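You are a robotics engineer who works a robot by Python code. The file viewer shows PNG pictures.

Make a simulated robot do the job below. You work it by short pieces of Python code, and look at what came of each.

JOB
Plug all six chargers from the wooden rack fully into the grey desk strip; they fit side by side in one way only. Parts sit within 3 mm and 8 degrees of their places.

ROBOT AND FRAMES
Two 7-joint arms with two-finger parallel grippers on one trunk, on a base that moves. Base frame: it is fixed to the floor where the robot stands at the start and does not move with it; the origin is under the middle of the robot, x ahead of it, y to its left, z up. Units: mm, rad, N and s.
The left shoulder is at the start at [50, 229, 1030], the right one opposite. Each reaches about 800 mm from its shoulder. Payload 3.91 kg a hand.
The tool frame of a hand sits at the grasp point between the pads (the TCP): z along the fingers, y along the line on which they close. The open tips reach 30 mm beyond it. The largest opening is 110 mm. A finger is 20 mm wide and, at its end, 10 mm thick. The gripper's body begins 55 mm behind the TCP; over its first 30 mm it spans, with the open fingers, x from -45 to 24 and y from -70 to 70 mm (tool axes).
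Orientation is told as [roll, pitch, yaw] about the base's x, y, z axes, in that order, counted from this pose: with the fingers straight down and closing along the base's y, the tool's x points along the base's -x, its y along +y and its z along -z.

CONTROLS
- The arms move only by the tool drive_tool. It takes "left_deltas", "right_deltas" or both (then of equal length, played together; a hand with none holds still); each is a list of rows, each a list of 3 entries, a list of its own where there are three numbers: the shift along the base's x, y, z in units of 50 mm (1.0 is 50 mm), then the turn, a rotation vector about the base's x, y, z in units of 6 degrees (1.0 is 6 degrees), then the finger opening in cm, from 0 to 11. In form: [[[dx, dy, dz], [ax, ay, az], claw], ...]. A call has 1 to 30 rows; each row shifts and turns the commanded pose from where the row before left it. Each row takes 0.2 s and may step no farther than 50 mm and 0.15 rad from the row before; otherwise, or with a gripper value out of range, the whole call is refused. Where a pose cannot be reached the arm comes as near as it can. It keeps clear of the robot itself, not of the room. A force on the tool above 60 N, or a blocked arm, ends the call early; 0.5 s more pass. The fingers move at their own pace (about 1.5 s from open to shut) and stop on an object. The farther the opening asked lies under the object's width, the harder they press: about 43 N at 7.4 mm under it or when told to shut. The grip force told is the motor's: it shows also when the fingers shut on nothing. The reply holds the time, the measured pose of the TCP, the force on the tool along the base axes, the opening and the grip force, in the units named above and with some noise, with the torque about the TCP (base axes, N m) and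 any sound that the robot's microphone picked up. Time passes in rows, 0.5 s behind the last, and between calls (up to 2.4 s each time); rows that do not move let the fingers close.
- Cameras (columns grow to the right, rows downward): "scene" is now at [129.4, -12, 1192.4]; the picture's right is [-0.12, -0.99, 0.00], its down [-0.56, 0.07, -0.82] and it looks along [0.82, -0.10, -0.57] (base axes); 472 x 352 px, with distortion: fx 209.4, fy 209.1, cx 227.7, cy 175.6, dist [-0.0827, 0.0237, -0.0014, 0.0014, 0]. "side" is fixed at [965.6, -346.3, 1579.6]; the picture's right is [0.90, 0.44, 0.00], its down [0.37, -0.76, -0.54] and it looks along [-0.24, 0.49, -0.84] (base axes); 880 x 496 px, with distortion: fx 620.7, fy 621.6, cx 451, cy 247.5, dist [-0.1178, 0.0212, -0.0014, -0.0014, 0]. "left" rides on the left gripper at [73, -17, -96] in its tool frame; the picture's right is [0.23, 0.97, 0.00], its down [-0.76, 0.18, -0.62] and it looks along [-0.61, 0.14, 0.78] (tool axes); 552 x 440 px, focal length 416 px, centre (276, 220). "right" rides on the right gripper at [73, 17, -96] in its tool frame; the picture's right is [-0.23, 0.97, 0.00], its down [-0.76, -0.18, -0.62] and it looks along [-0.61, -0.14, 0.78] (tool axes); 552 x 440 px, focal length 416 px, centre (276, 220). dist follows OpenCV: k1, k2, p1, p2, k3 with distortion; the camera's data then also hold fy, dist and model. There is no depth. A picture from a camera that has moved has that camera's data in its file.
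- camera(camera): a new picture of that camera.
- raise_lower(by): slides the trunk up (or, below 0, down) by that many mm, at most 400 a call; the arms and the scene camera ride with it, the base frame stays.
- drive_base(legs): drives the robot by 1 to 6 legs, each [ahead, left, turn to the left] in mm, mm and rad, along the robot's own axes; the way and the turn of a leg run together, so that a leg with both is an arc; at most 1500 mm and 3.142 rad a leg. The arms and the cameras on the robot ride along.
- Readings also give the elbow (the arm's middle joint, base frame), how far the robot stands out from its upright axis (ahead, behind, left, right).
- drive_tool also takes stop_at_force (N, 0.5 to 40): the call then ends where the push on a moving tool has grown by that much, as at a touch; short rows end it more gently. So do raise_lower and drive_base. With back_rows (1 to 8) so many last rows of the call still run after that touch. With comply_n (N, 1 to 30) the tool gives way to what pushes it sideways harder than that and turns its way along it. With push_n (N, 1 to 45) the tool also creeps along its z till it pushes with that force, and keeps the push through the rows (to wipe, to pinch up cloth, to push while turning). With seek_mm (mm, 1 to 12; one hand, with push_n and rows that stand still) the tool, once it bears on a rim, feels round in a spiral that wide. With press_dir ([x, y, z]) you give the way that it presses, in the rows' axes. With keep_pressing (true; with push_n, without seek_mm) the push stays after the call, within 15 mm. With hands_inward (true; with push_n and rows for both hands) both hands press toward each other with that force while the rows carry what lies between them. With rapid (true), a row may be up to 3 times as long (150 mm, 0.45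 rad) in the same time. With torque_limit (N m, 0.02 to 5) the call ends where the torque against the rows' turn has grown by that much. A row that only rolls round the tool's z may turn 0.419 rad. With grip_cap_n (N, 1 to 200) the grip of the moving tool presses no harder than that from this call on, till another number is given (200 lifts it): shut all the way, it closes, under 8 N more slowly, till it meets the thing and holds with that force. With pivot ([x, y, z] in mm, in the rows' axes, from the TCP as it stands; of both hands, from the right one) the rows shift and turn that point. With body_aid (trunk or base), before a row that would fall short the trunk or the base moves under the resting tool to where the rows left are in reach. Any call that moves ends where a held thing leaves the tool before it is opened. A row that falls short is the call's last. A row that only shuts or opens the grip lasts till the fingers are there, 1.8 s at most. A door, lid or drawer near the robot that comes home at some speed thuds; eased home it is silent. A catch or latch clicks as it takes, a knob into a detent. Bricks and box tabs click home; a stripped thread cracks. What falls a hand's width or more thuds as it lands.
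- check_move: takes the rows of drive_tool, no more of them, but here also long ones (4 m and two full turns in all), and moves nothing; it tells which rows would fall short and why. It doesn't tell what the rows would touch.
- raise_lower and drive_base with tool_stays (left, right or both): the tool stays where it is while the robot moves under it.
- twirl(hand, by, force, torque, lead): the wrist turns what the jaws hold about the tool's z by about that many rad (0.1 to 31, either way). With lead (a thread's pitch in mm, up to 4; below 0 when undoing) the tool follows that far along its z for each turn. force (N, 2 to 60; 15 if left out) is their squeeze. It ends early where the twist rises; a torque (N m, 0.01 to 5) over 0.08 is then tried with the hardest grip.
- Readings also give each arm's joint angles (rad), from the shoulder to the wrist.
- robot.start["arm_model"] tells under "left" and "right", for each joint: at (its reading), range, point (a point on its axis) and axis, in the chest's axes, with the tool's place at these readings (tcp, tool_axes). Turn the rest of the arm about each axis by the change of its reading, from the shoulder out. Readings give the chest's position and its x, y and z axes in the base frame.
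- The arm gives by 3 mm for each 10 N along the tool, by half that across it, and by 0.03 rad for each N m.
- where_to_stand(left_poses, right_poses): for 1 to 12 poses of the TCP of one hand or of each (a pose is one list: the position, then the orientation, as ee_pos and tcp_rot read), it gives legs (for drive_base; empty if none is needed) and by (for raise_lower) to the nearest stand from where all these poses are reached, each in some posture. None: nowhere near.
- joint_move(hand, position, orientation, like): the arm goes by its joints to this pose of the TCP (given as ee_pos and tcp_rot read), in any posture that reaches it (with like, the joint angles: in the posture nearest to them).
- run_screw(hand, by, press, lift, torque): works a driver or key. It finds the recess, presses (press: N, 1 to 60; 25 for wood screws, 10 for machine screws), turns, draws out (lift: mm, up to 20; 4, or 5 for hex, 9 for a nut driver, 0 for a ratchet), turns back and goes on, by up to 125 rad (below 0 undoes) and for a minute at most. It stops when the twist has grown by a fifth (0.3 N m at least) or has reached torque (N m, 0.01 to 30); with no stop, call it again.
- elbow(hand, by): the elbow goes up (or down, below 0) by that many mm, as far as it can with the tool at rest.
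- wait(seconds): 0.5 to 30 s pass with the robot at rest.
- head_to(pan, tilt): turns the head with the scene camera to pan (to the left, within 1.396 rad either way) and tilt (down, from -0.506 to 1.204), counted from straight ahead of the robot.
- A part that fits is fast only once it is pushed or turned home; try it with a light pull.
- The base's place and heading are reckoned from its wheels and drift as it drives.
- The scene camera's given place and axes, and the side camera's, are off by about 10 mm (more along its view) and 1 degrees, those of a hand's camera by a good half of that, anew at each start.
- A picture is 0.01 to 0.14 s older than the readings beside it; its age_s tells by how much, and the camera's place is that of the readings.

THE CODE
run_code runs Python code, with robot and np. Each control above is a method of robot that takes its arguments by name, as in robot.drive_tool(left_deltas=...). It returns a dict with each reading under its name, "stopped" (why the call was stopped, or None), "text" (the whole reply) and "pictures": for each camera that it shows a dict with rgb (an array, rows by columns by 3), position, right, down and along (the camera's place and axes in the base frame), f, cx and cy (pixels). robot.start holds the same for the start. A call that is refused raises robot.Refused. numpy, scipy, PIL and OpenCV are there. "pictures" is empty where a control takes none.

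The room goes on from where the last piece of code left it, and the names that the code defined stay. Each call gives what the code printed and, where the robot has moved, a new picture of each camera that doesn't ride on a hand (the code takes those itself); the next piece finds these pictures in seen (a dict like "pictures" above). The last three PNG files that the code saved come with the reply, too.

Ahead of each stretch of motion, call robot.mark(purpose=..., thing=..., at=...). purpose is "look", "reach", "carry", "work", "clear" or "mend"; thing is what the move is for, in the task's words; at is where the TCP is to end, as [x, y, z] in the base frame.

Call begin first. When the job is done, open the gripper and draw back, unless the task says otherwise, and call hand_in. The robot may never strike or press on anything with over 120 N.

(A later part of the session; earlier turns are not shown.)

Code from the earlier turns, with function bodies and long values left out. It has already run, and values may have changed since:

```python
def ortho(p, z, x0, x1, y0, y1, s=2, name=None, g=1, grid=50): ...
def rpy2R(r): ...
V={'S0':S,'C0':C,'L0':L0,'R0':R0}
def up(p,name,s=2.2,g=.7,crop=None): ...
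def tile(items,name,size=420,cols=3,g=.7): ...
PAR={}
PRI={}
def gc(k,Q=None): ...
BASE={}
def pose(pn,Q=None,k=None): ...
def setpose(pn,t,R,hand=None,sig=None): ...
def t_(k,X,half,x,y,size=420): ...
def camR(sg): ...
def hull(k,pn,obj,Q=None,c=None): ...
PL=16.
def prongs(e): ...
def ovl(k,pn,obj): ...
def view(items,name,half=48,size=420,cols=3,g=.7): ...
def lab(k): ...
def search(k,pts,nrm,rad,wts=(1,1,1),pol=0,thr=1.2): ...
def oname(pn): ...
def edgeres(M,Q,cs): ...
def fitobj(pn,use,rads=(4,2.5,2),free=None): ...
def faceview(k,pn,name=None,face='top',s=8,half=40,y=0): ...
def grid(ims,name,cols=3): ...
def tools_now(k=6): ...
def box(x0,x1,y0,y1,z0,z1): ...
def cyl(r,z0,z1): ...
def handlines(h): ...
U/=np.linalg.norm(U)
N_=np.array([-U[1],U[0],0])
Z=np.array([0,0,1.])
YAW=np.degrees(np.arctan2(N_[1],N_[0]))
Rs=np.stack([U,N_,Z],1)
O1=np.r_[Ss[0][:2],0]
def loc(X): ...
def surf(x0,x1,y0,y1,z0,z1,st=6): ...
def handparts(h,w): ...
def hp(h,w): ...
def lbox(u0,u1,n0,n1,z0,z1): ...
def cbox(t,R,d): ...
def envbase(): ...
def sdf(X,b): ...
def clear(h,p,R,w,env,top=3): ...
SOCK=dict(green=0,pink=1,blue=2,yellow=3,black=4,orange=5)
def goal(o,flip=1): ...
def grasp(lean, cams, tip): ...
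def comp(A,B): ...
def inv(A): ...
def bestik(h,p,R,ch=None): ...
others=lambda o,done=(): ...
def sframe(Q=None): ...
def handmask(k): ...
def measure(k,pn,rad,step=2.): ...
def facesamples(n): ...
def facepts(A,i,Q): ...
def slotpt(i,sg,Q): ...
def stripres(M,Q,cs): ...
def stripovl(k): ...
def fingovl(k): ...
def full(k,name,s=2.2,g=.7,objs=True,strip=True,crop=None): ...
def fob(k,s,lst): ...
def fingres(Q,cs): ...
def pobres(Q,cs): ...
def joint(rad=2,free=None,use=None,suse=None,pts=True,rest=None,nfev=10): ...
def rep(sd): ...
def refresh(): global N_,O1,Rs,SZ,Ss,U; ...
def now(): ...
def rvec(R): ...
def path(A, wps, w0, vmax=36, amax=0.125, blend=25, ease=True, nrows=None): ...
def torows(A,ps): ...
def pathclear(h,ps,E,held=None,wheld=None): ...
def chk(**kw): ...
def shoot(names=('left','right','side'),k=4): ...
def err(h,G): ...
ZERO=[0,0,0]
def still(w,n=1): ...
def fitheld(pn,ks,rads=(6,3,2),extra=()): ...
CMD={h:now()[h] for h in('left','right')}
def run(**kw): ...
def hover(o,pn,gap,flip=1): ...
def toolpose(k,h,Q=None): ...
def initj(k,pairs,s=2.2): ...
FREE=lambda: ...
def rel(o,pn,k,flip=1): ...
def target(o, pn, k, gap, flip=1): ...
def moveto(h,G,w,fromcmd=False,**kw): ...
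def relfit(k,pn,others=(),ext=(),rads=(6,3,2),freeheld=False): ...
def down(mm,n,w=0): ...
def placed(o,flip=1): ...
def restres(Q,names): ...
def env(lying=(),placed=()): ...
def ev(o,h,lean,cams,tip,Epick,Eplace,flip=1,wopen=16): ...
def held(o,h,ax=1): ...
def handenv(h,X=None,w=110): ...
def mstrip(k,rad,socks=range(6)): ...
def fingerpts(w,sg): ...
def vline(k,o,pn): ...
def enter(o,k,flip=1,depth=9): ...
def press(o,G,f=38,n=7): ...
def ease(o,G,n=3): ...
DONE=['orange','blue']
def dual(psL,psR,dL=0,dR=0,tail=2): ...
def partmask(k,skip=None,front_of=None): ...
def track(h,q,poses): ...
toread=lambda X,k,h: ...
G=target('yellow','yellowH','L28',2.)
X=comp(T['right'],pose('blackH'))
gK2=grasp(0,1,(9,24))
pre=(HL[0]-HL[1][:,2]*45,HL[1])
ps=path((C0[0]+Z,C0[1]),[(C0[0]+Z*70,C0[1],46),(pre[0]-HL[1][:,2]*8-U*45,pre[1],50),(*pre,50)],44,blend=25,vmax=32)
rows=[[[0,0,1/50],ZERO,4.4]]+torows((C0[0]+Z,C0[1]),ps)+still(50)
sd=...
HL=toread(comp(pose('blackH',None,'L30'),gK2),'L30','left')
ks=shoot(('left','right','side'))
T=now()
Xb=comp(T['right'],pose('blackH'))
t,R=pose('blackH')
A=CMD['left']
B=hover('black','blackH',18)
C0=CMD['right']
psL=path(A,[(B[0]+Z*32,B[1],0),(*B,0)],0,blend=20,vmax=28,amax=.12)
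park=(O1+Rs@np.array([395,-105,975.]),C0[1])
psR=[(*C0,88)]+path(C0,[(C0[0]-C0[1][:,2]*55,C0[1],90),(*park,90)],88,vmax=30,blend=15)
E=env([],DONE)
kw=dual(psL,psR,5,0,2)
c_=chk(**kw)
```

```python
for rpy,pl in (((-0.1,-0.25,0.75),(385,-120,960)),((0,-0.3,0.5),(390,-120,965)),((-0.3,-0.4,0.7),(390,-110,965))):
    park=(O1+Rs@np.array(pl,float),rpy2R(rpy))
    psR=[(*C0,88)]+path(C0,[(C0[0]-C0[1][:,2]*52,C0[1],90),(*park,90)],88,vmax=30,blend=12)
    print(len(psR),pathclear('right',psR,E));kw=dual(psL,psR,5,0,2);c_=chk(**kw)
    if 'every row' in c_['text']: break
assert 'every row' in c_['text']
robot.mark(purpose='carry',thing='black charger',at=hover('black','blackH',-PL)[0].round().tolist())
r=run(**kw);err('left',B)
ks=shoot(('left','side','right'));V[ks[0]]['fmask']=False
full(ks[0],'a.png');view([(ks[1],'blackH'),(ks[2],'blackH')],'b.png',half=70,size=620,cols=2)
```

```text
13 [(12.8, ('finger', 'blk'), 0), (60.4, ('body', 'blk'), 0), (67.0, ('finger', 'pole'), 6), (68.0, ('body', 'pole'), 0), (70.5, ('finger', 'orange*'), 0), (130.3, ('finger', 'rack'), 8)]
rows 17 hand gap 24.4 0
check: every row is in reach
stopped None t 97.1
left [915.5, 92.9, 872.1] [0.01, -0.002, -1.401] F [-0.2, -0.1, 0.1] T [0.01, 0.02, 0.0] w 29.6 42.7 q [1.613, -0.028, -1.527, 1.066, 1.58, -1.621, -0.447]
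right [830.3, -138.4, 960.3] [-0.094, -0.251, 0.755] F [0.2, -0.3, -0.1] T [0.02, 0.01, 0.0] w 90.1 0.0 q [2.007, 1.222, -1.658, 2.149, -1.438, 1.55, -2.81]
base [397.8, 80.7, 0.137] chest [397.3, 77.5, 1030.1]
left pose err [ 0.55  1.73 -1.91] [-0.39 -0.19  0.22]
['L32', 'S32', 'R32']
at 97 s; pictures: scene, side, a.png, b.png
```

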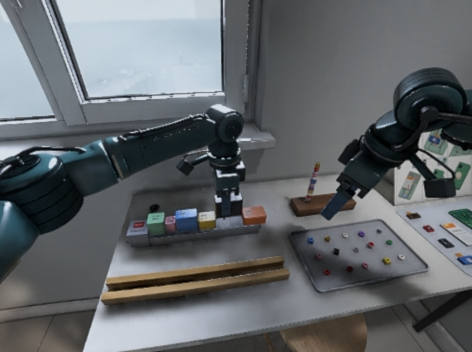

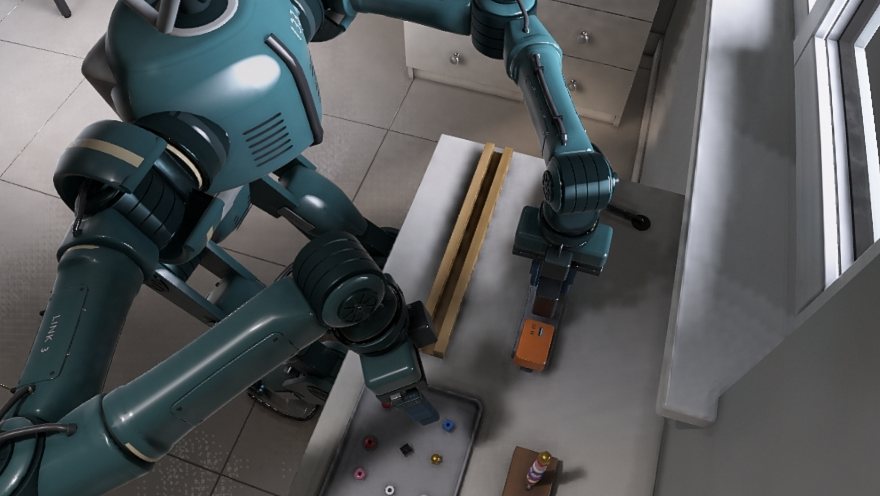

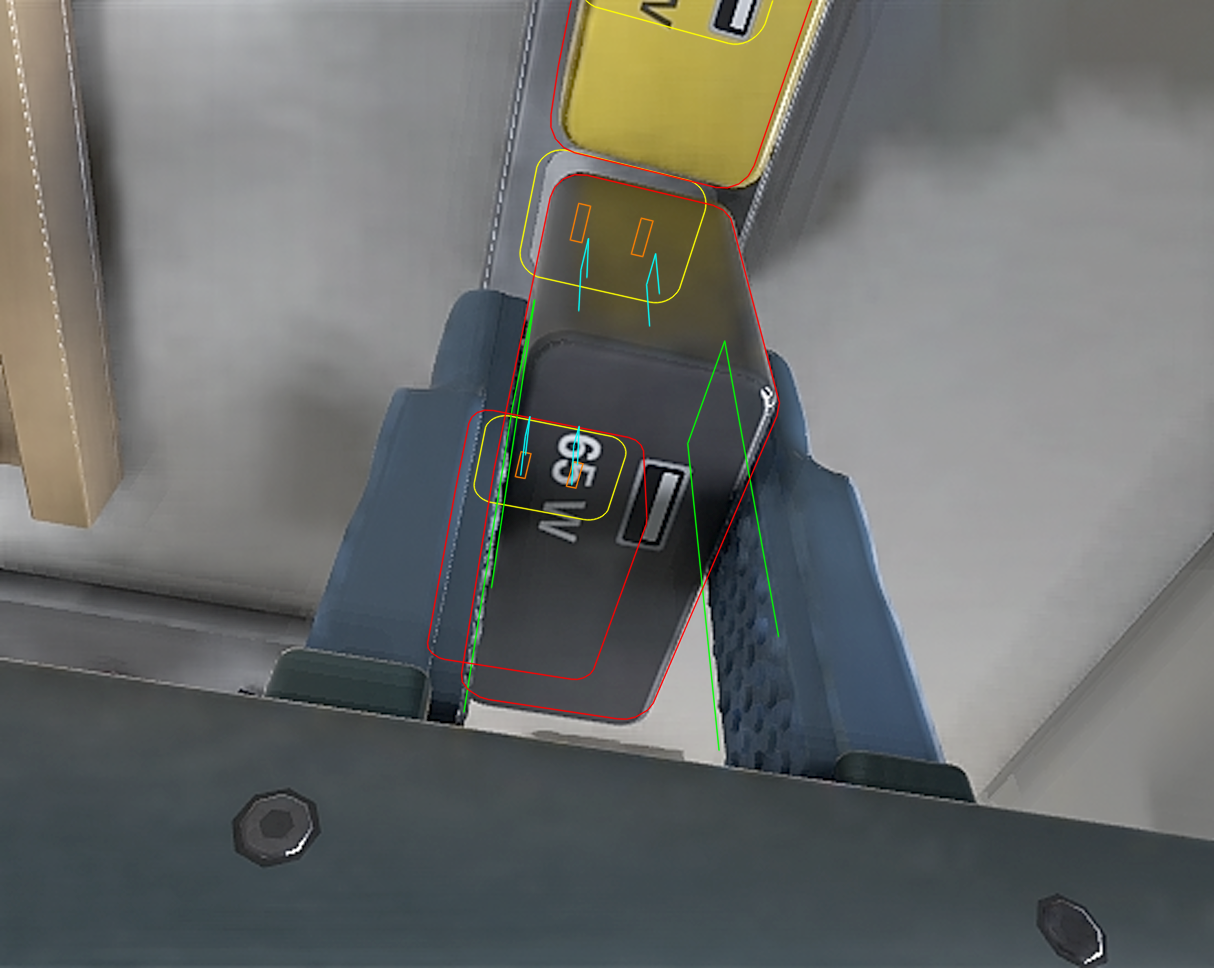

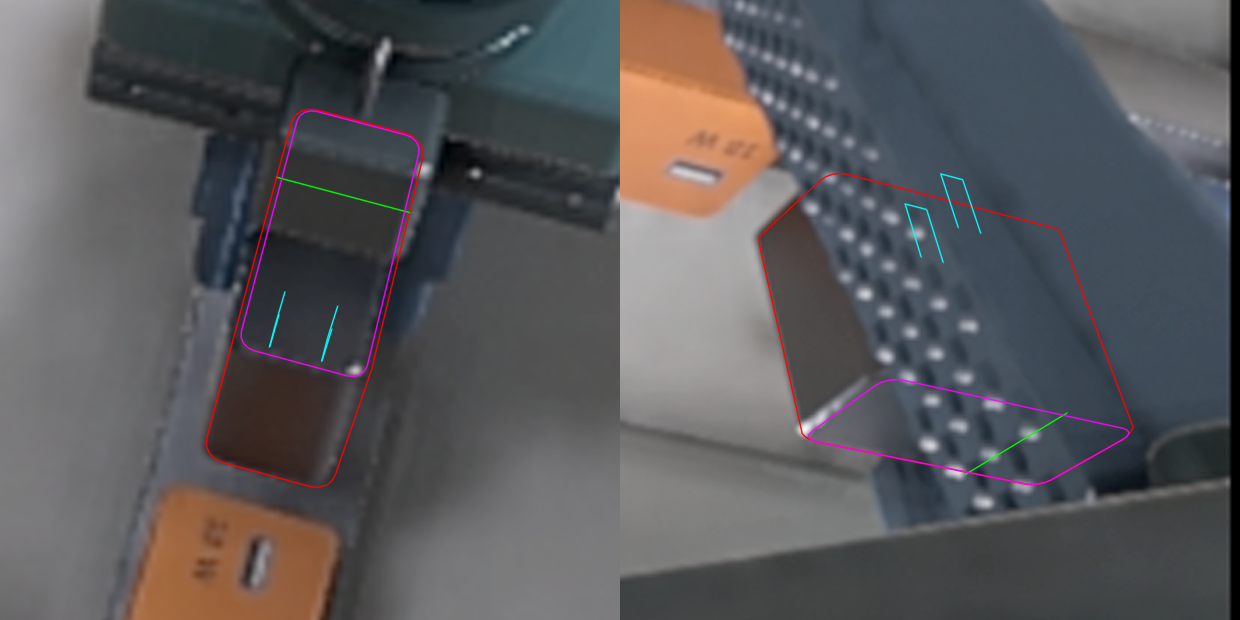

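```python
for k in('L32','R32'): PRI['j_'+k]=(np.zeros(6),np.array([1.5]*3+[.002]*3))
V['S32']['nomask']=True;V['S32']['excl']=[np.array([[520,220],[600,220],[600,296],[520,285]])];PAR['j_L32'][:3]=-N_*1.3
for rad in(5,3,2): sd=joint(rad,free=['blackH','j_L32','j_R32'],use=[('L32','blackH'),('S32','blackH'),('R32','blackH'),('L32','yellow1'),('R32','orange1')],suse=['L32'],pts=False,rest=['blackH'])
rep(sd);rel('black','blackH','L32')
full('L32','a.png',s=4.5,g=.7,crop=(190,0,400,340));view([('S32','blackH'),('R32','blackH')],'b.png',half=60,size=620,cols=2,g=.55)
```

```text
[('L32', 'blackH', 200, 0.67), ('S32', 'blackH', 38, 0.17), ('R32', 'blackH', 28, 0.36), ('L32', 'yellow1', 78, 0.39), ('R32', 'orange1', 62, 0.25), ('L32', 'strip', 1, 0, 0.46)]
blackH [-8.438  0.223 47.44  -0.024 -0.003 -0.019] [0.2 0.1 0.2]
j_L32 [-1.28  -1.222 -1.167 -0.001  0.002 -0.   ] [0.3 0.3 0.4]
j_R32 [-0.402  1.574  0.218  0.001  0.     0.   ] [0.8 0.8 0.9]
tips-socket (u,n,z) [-0.92 -0.26 16.51] rot about u,n,z [ 1.4  -0.62  1.26]
at 97 s; pictures: a.png, b.png
```

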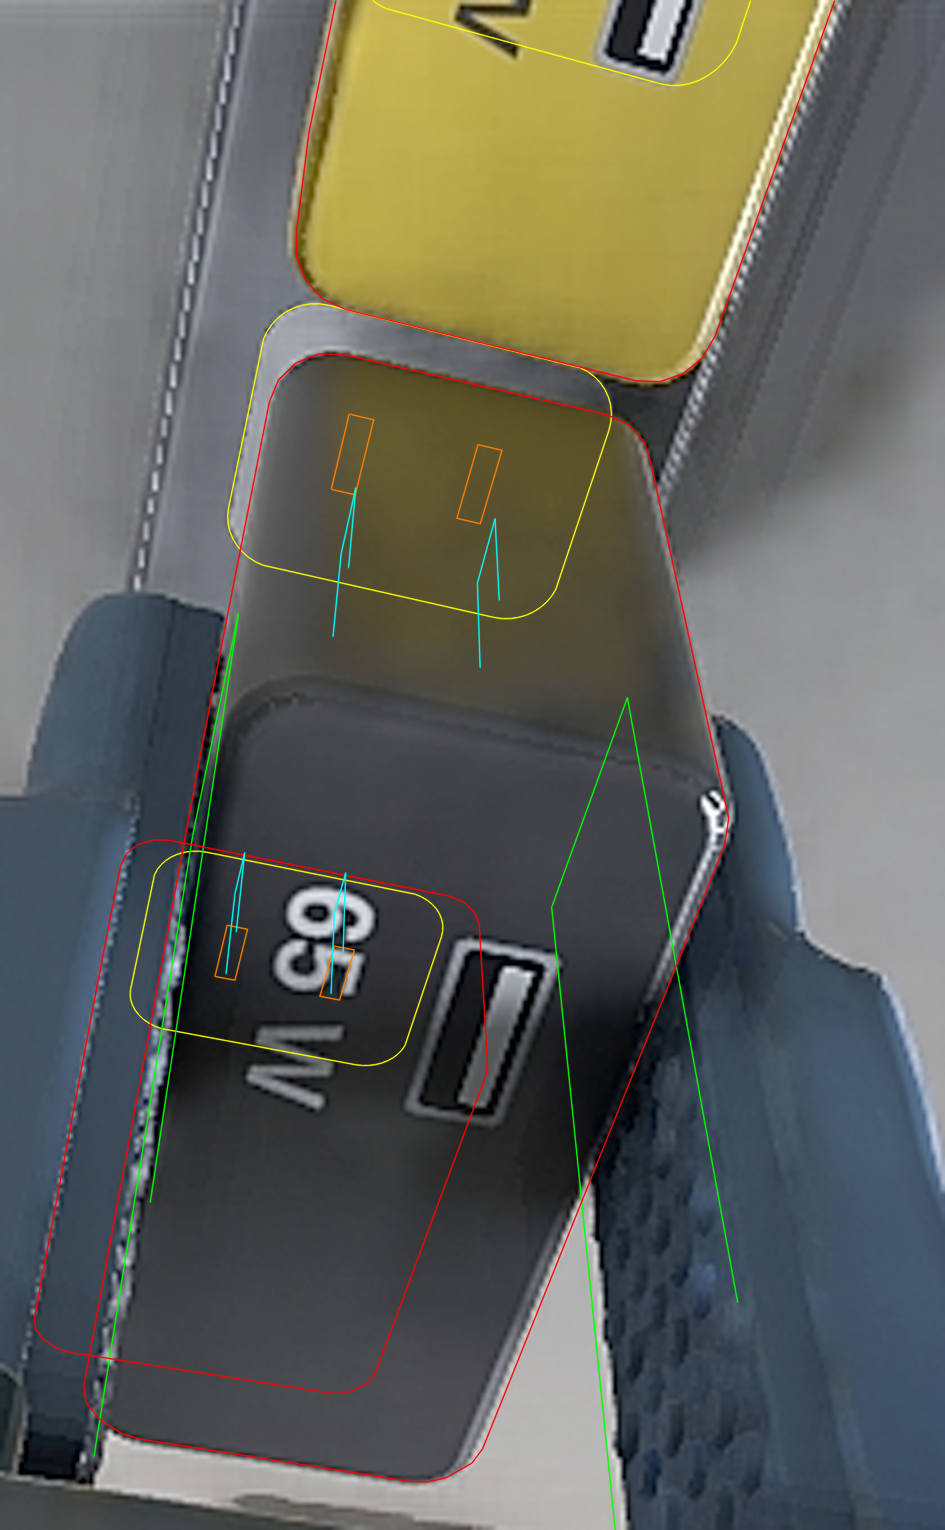

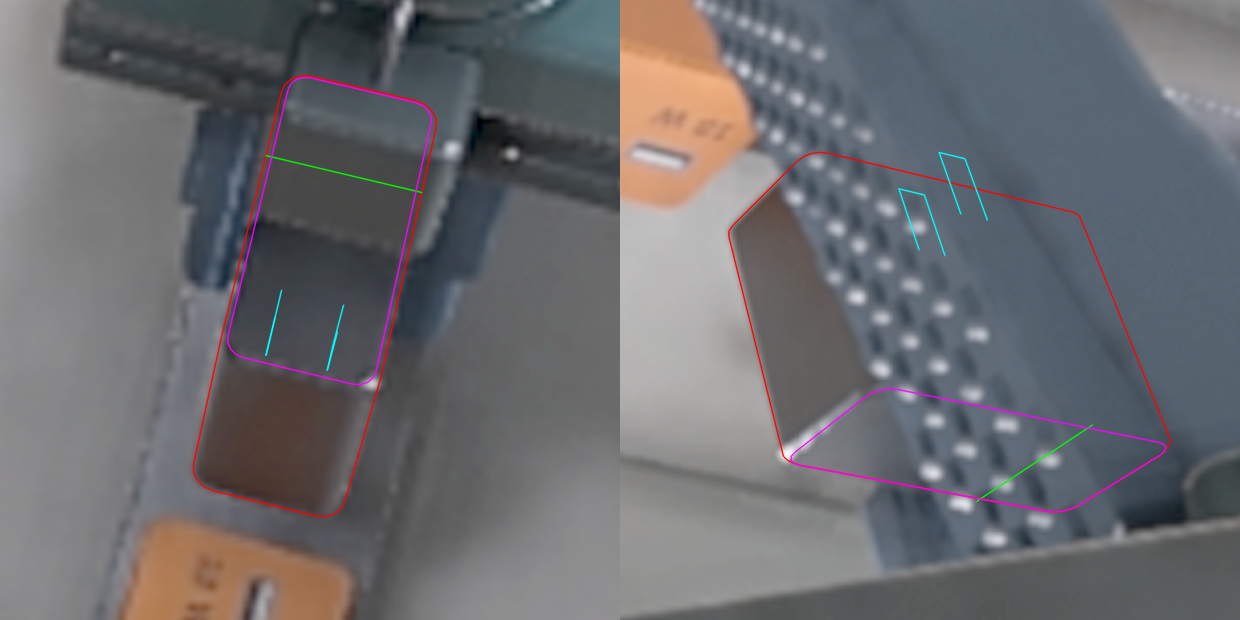

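```python
print(pose('yellowH')[1],pose('orangeH')[1])
t,R=pose('blackH');setpose('blackH',[t[0],-0.15,t[2]],np.diag([1.,-1,-1]),hand='left');PRI['blackH']=(PAR['blackH'].copy(),np.array([2,.3,2,.002,.008,.002]))
V['L32']['excl']=[np.array([[225,130],[246,130],[222,330],[195,330]])]
for rad in(4,2,2): sd=joint(rad,free=['blackH','j_L32','j_R32'],use=[('L32','blackH'),('S32','blackH'),('R32','blackH'),('L32','yellow1'),('R32','orange1')],suse=['L32'],pts=False,rest=['blackH'])
rep(sd);rel('black','blackH','L32')
t,R=pose('blackH',None,'L32');c=gc('L32');tile([(c,t+R[:,2]*30,48,ovl('L32','blackH','black')+stripovl('L32'))],'a.png',1000,1,.6)
grid([faceview('L32','blackH',s=9,half=38)],'b.png',1)
```

```text
[[ 1.    -0.012 -0.001]
 [-0.012 -1.     0.007]
 [-0.001 -0.007 -1.   ]] [[-0.638  0.001 -0.77 ]
 [ 0.001  1.    -0.   ]
 [ 0.77  -0.001 -0.638]]
[('L32', 'blackH', 141, 0.59), ('S32', 'blackH', 37, 0.38), ('R32', 'blackH', 24, 0.13), ('L32', 'yellow1', 79, 0.34), ('R32', 'orange1', 62, 0.21), ('L32', 'strip', 1, 0, 0.6)]
blackH [-8.393 -0.459 47.35  -0.005 -0.005 -0.001] [0.2 0.1 0.2]
j_L32 [-1.121 -1.271 -1.379 -0.001  0.002  0.001] [0.3 0.3 0.4]
j_R32 [-0.596  1.445  0.432  0.001  0.     0.001] [0.8 0.8 0.9]
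tips-socket (u,n,z) [-0.9  -0.85 16.38] rot about u,n,z [ 0.67 -0.58  0.56]
at 97 s; pictures: a.png, b.png
```

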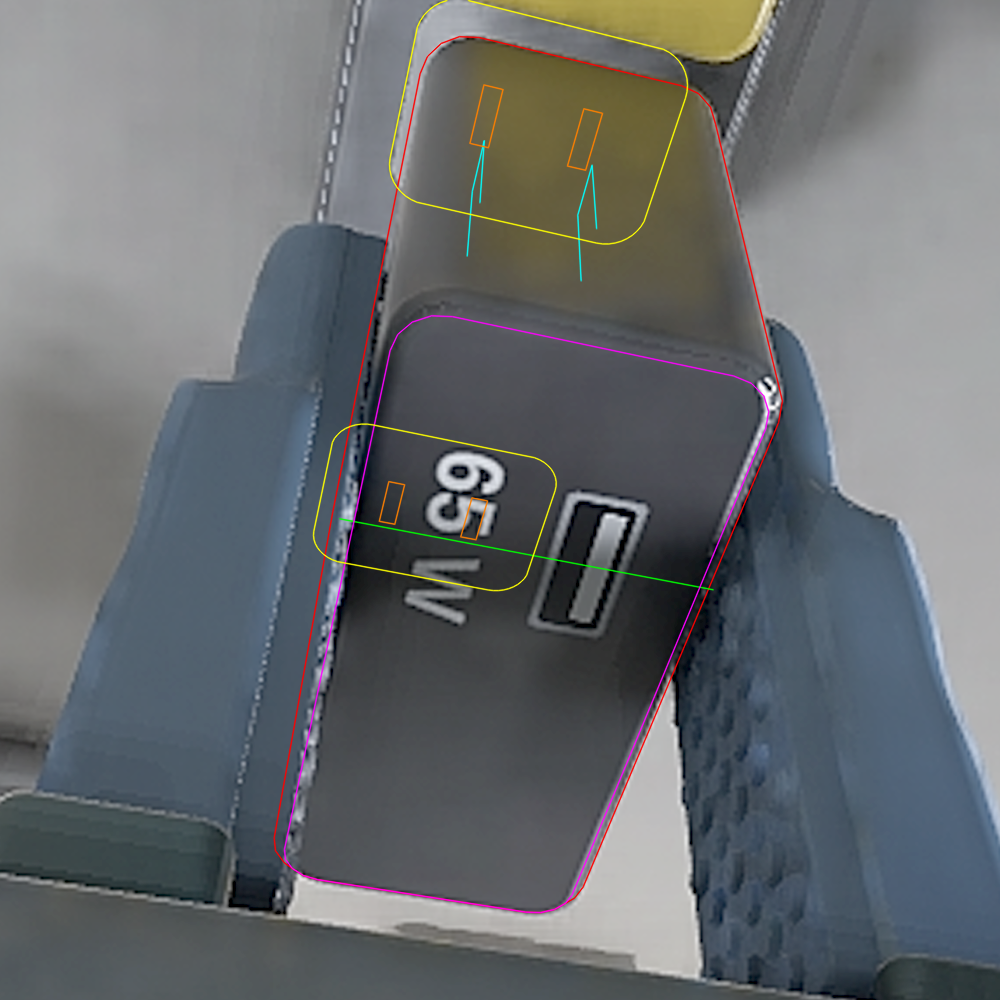

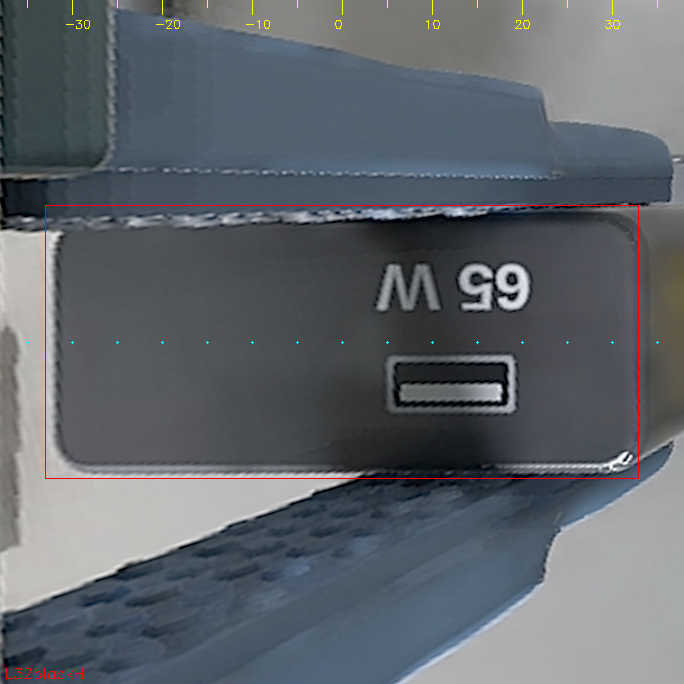

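```python
CMD['left']=now()['left'];G=target('black','blackH','L32',2.);G=(G[0]-U*.2,G[1]);G1=(G[0]+Z*14,G[1])
robot.mark(purpose='work',thing='black charger',at=(G[0]-Z*18).round().tolist())
r=run(left_deltas=moveto('left',G1,0,True,nrows=1,ease=False)+down(14,4)+down(4,2)+down(7,2),stop_at_force=9)
d=G[0][2]-2-now()['left'][0][2];print('depth',d)
if d>3.5: d,r=press('black',G,n=9)
ks=shoot(('left','side','scene'));k=ks[0];V[k]['fmask']=False
full(k,'a.png',g=.8);full(ks[2],'b.png',s=8,crop=(120,160,280,260))
```

```text
stopped None t 99.2
left [918.0, 92.8, 851.8] [-0.005, 0.006, -1.417] F [-0.8, -1.3, 2.2] T [-0.02, 0.05, -0.03] w 29.6 42.7 q [1.574, -0.045, -1.539, 1.031, 1.56, -1.606, -0.478]
right [830.1, -138.5, 960.6] [-0.094, -0.251, 0.755] F [-0.2, -0.6, 0.2] T [-0.03, 0.02, -0.03] w 90.1 0.1 q [2.007, 1.222, -1.658, 2.149, -1.438, 1.55, -2.81]
base [397.8, 80.7, 0.137] chest [397.1, 77.4, 1030.2]
depth 4.898339582989138
stopped None t 101.1
left [917.4, 89.9, 838.9] [0.002, 0.007, -1.416] F [-1.8, 1.2, 37.0] T [0.27, 0.28, 0.04] w 29.6 43.3 q [1.548, -0.052, -1.545, 1.023, 1.536, -1.59, -0.48]
right [828.8, -138.0, 962.0] [-0.096, -0.256, 0.754] F [0.6, 0.3, -0.6] T [0.0, 0.01, 0.01] w 90.1 0.0 q [2.005, 1.222, -1.658, 2.149, -1.44, 1.548, -2.81]
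base [397.8, 80.7, 0.137] chest [394.7, 78.8, 1030.1]
  >> heard: snap
depth 16.4
['L33', 'S33', 'C33']
at 101 s; pictures: scene, side, a.png, b.png
```

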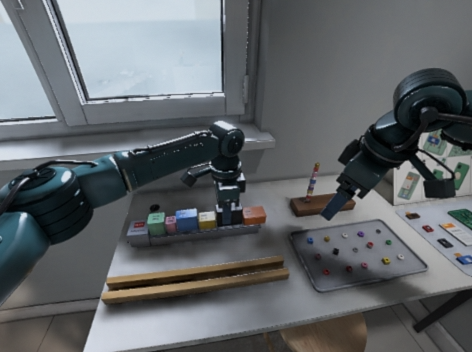

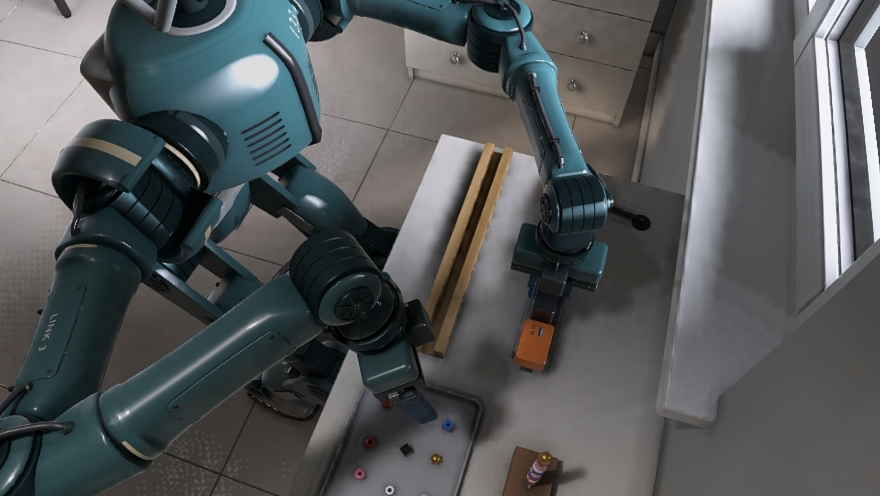

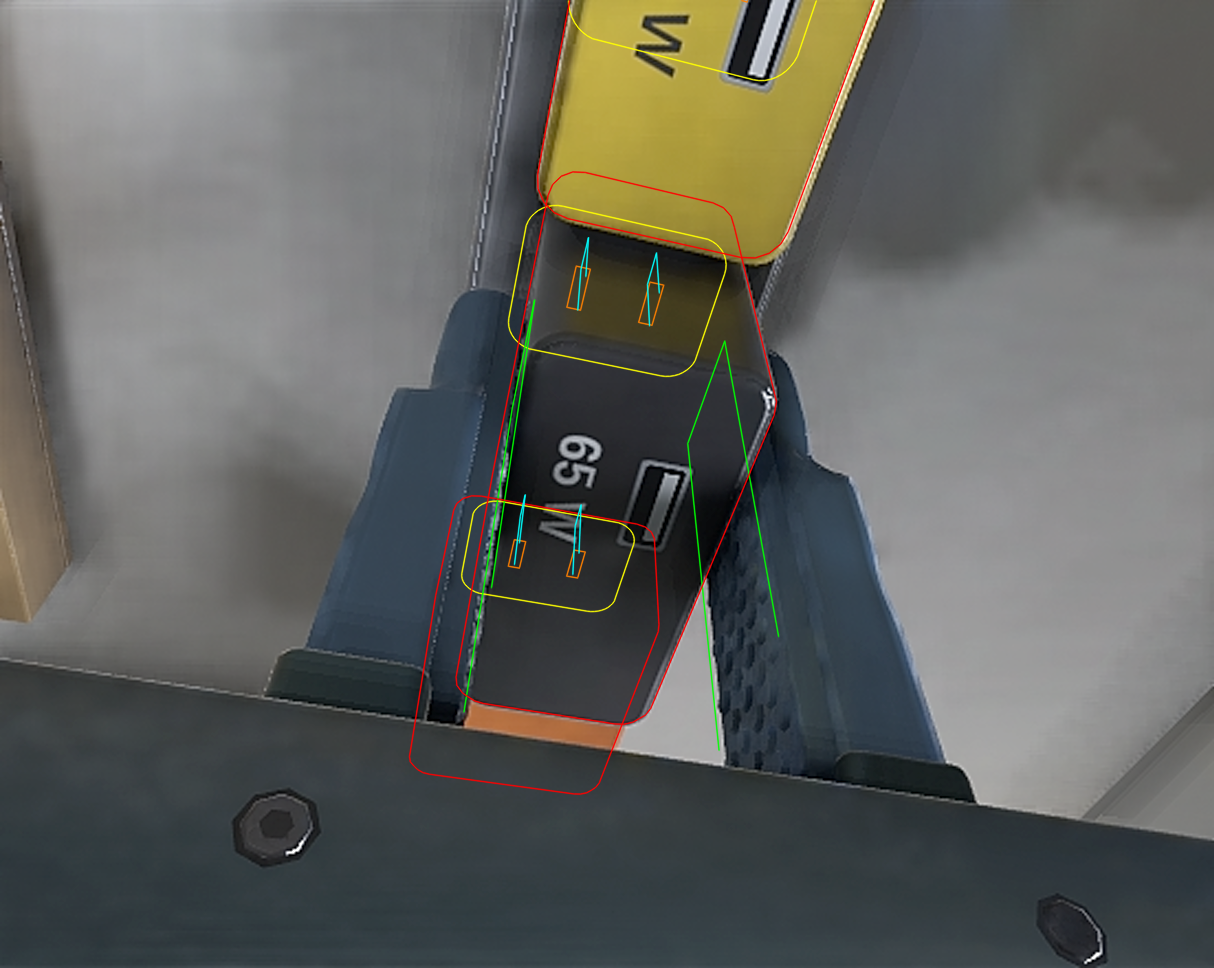

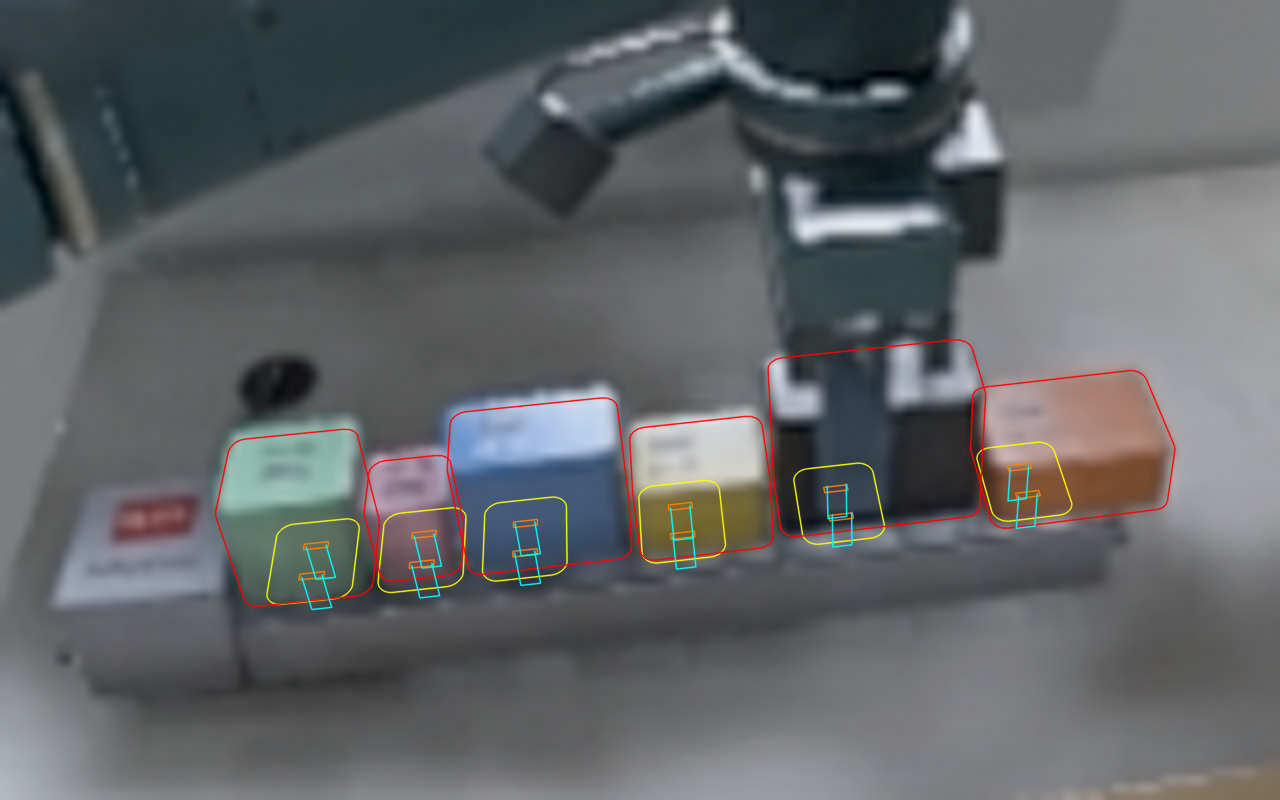

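```python
ease('black',G);placed('black');DONE.append('black');C0=CMD['left']
rest=(O1+Rs@np.array([105,-175,915.]),rpy2R((0,-.3,np.radians(YAW-8))))
ps=path((C0[0]+Z,C0[1]),[(C0[0]+Z*50,C0[1],48),(*rest,110)],42,blend=20)
E=env([],DONE);E.update(handenv('right',w=90));print(len(ps),pathclear('left',ps,E))
rows=[[[0,0,1/50],ZERO,4.2]]+torows((C0[0]+Z,C0[1]),ps)+still(110);c_=chk(left_deltas=rows);assert 'every row' in c_['text']
robot.mark(purpose='clear',thing='black charger',at=rest[0].round().tolist())
r=run(left_deltas=rows)
ks=shoot(('left','side','right'),8)
up(V[ks[0]],'a.png',2.4,.7);full(ks[1],'b.png',s=5,crop=(480,150,640,390),strip=False)
```

```text
stopped None t 101.9
left [917.5, 89.9, 838.9] [0.002, 0.007, -1.416] F [-1.5, -1.7, 3.2] T [0.02, -0.14, 0.04] w 29.6 43.5 q [1.55, -0.045, -1.541, 1.037, 1.534, -1.593, -0.471]
right [829.9, -138.0, 960.3] [-0.094, -0.252, 0.753] F [0.7, 0.1, 0.2] T [0.0, 0.03, -0.01] w 90.1 0.0 q [2.009, 1.22, -1.656, 2.147, -1.436, 1.552, -2.81]
base [397.8, 80.7, 0.137] chest [396.8, 78.5, 1030.7]
15 [(6.2, ('finger', 'black*'), 0), (16.5, ('finger', 'yellow*'), 0), (31.5, ('finger', 'strip'), 0), (35.7, ('finger', 'orange*'), 0), (38.8, ('finger', 'blue*'), 5), (82.2, ('finger', 'rack'), 7)]
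check: every row is in reach
stopped None t 105.7
left [731.0, 130.5, 914.6] [-0.003, -0.301, 0.024] F [-0.1, -0.1, 0.7] T [0.02, 0.04, 0.0] w 108.0 0.1 q [1.695, 0.309, -1.422, 2.15, 1.473, -1.705, 1.71]
right [830.2, -137.9, 960.0] [-0.094, -0.252, 0.753] F [-0.4, -0.1, -0.4] T [0.0, 0.01, -0.01] w 90.1 0.2 q [2.016, 1.216, -1.651, 2.142, -1.426, 1.56, -2.812]
base [397.8, 80.7, 0.137] chest [397.8, 77.4, 1026.2]
['L34', 'S34', 'R34']
at 106 s; pictures: scene, side, a.png, b.png
```

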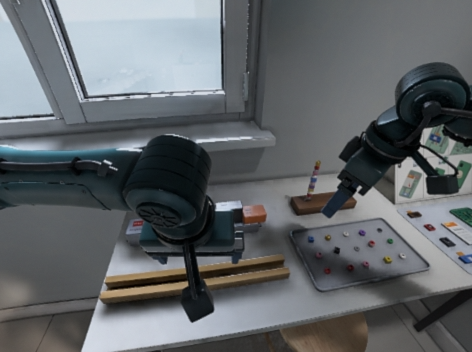

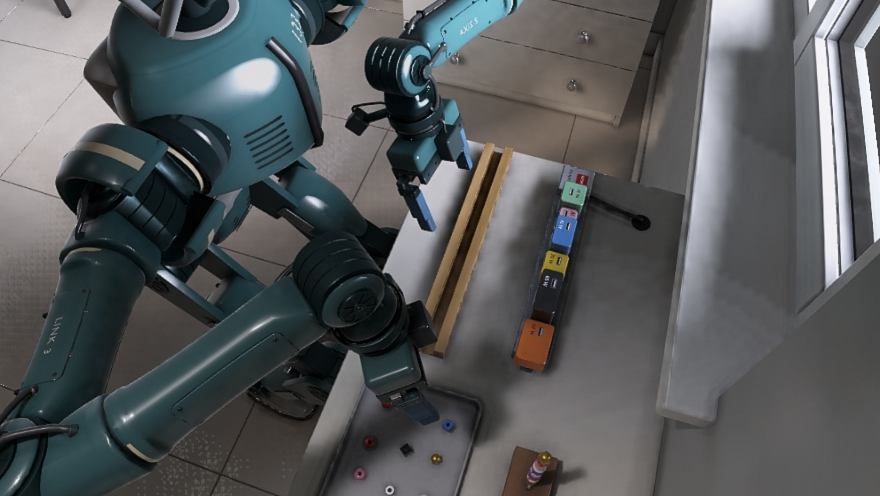

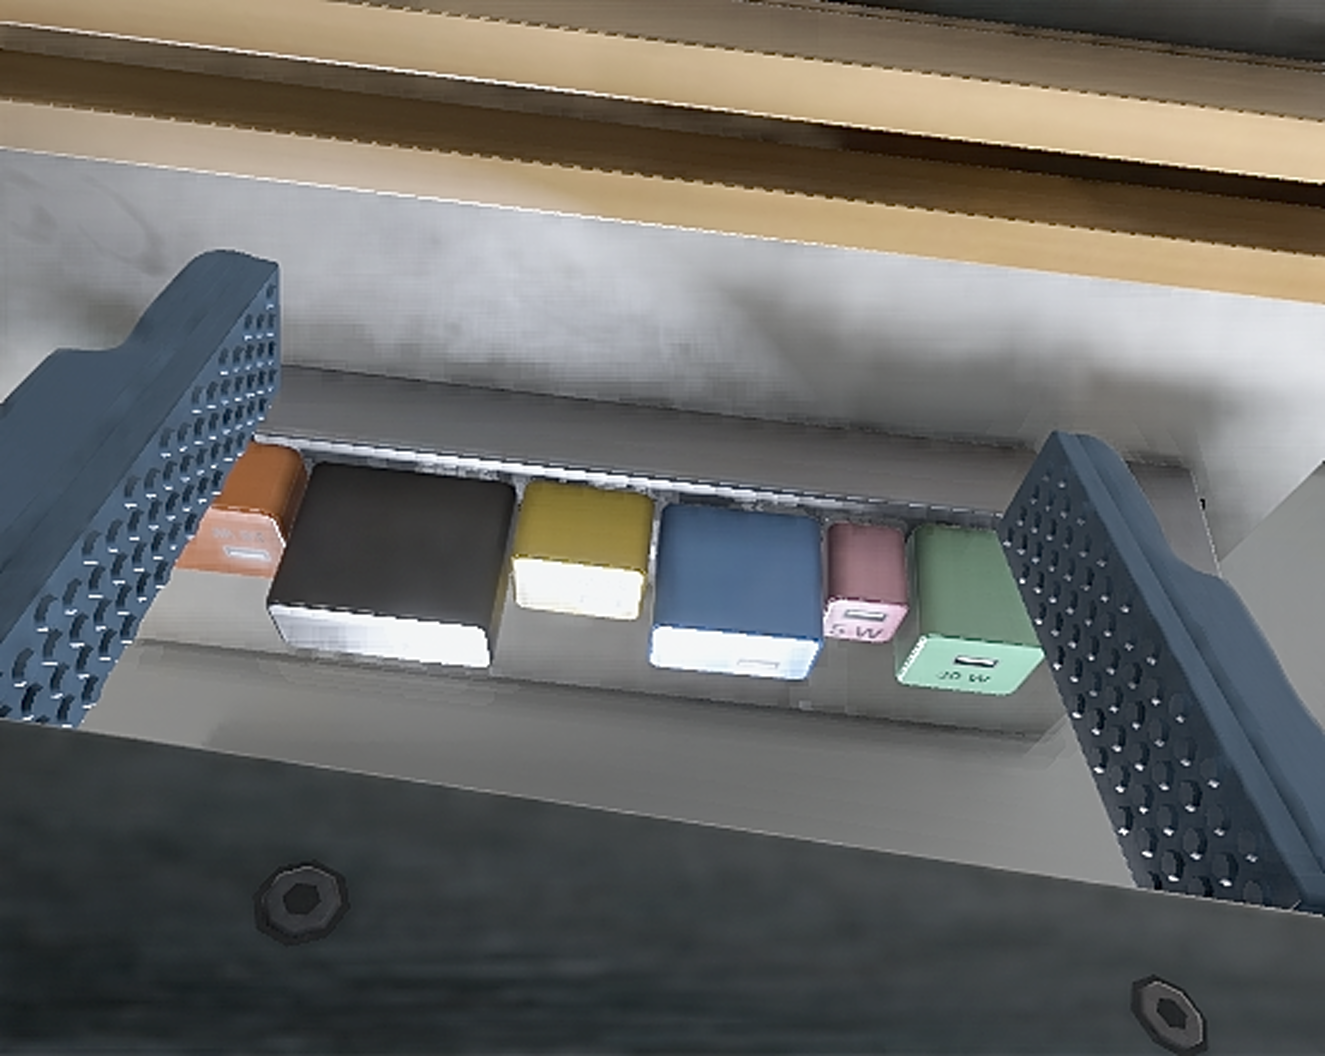

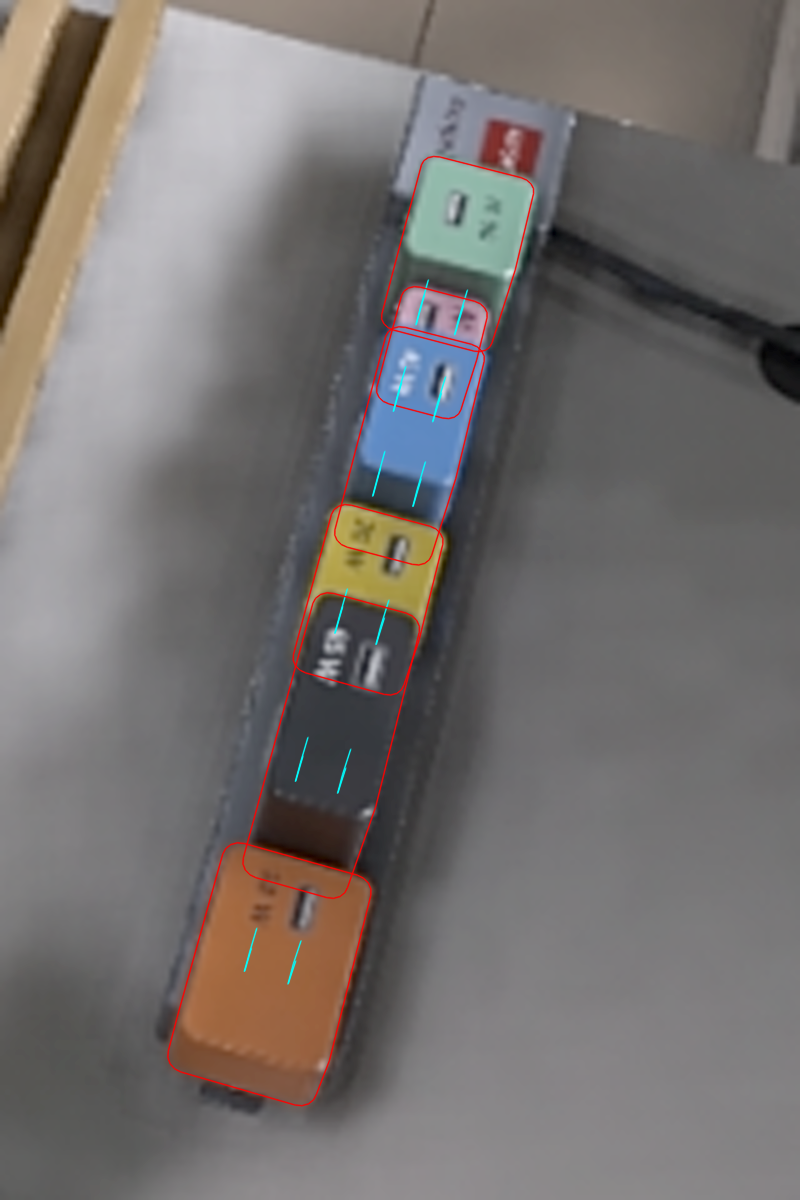

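```python
six=[o+'1' for o in SOCK];PRI.pop('blue1',None)
for k in('L34','R34'): PRI['j_'+k]=(np.zeros(6),np.array([1.5]*3+[.002]*3))
use=[(k,pn) for pn in six for k in('L34','S34')]+[('R34','orange1')]
for rad in(3,2): sd=joint(rad,free=['j_L34','j_R34'],use=use,suse=[],pts=False,rest=['pink0'])
for pn in six: PRI[pn]=(PAR[pn].copy(),np.array([.7,.7,5,.03,.03,.03]))
for rad in(3,2): sd=joint(rad,free=six,use=use,suse=[],pts=False,rest=['pink0'])
print(PAR['j_L34'])
for o in SOCK:
    t,R=pose(o+'1');g=goal(o,-1);print(o,'offset u,n,z',((t-g[0])@Rs).round(2),'turn',np.degrees(np.linalg.norm(rvec(R@g[1].T))).round(2))
a=ortho(gc('R1'),455,560,950,-420,-20,1.4,None,.7);b=ortho(gc('C2'),455,560,950,-420,-20,1.4,None,.6);c=ortho(gc('C1'),455,560,950,-420,-20,1.4,None,.6);d=ortho(gc('L17'),455,560,950,-420,-20,1.4,None,.6)
grid([a,b,c,d],'a.png',2)
```

```text
[ 0.09   0.2   -0.708 -0.001  0.     0.001]
green offset u,n,z [-0.13  0.42  0.05] turn 0.6
pink offset u,n,z [-0.03  0.11 -0.31] turn 0.44
blue offset u,n,z [-0.08  1.08 -0.08] turn 1.31
yellow offset u,n,z [-0.23  0.29 -0.28] turn 0.66
black offset u,n,z [ 0.04  0.15 -0.13] turn 0.5
orange offset u,n,z [-0.14  0.15 -0.17] turn 0.46
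at 106 s; pictures: a.png
```

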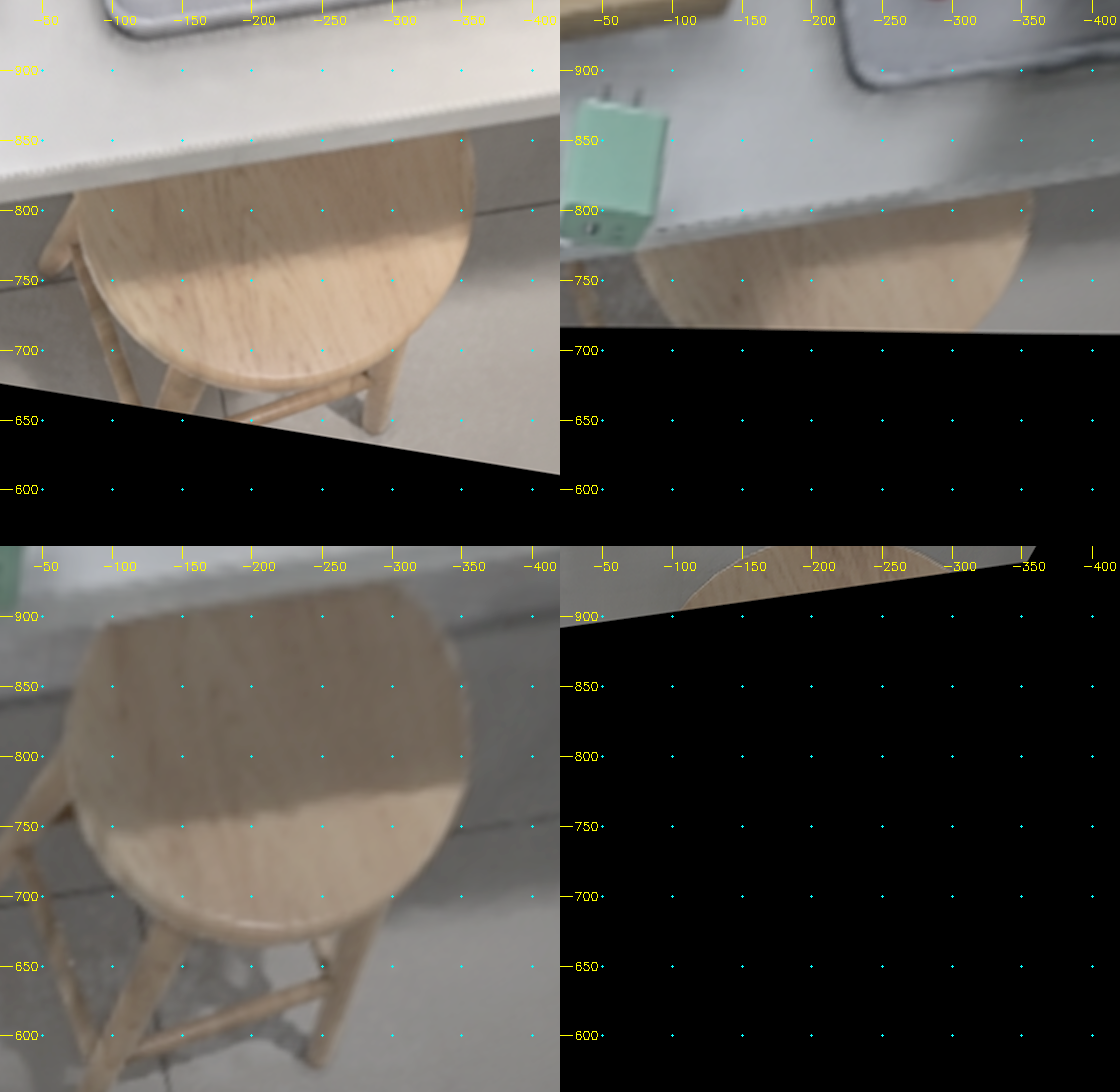

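Request:
hand_in()

```text
Handed in.
```

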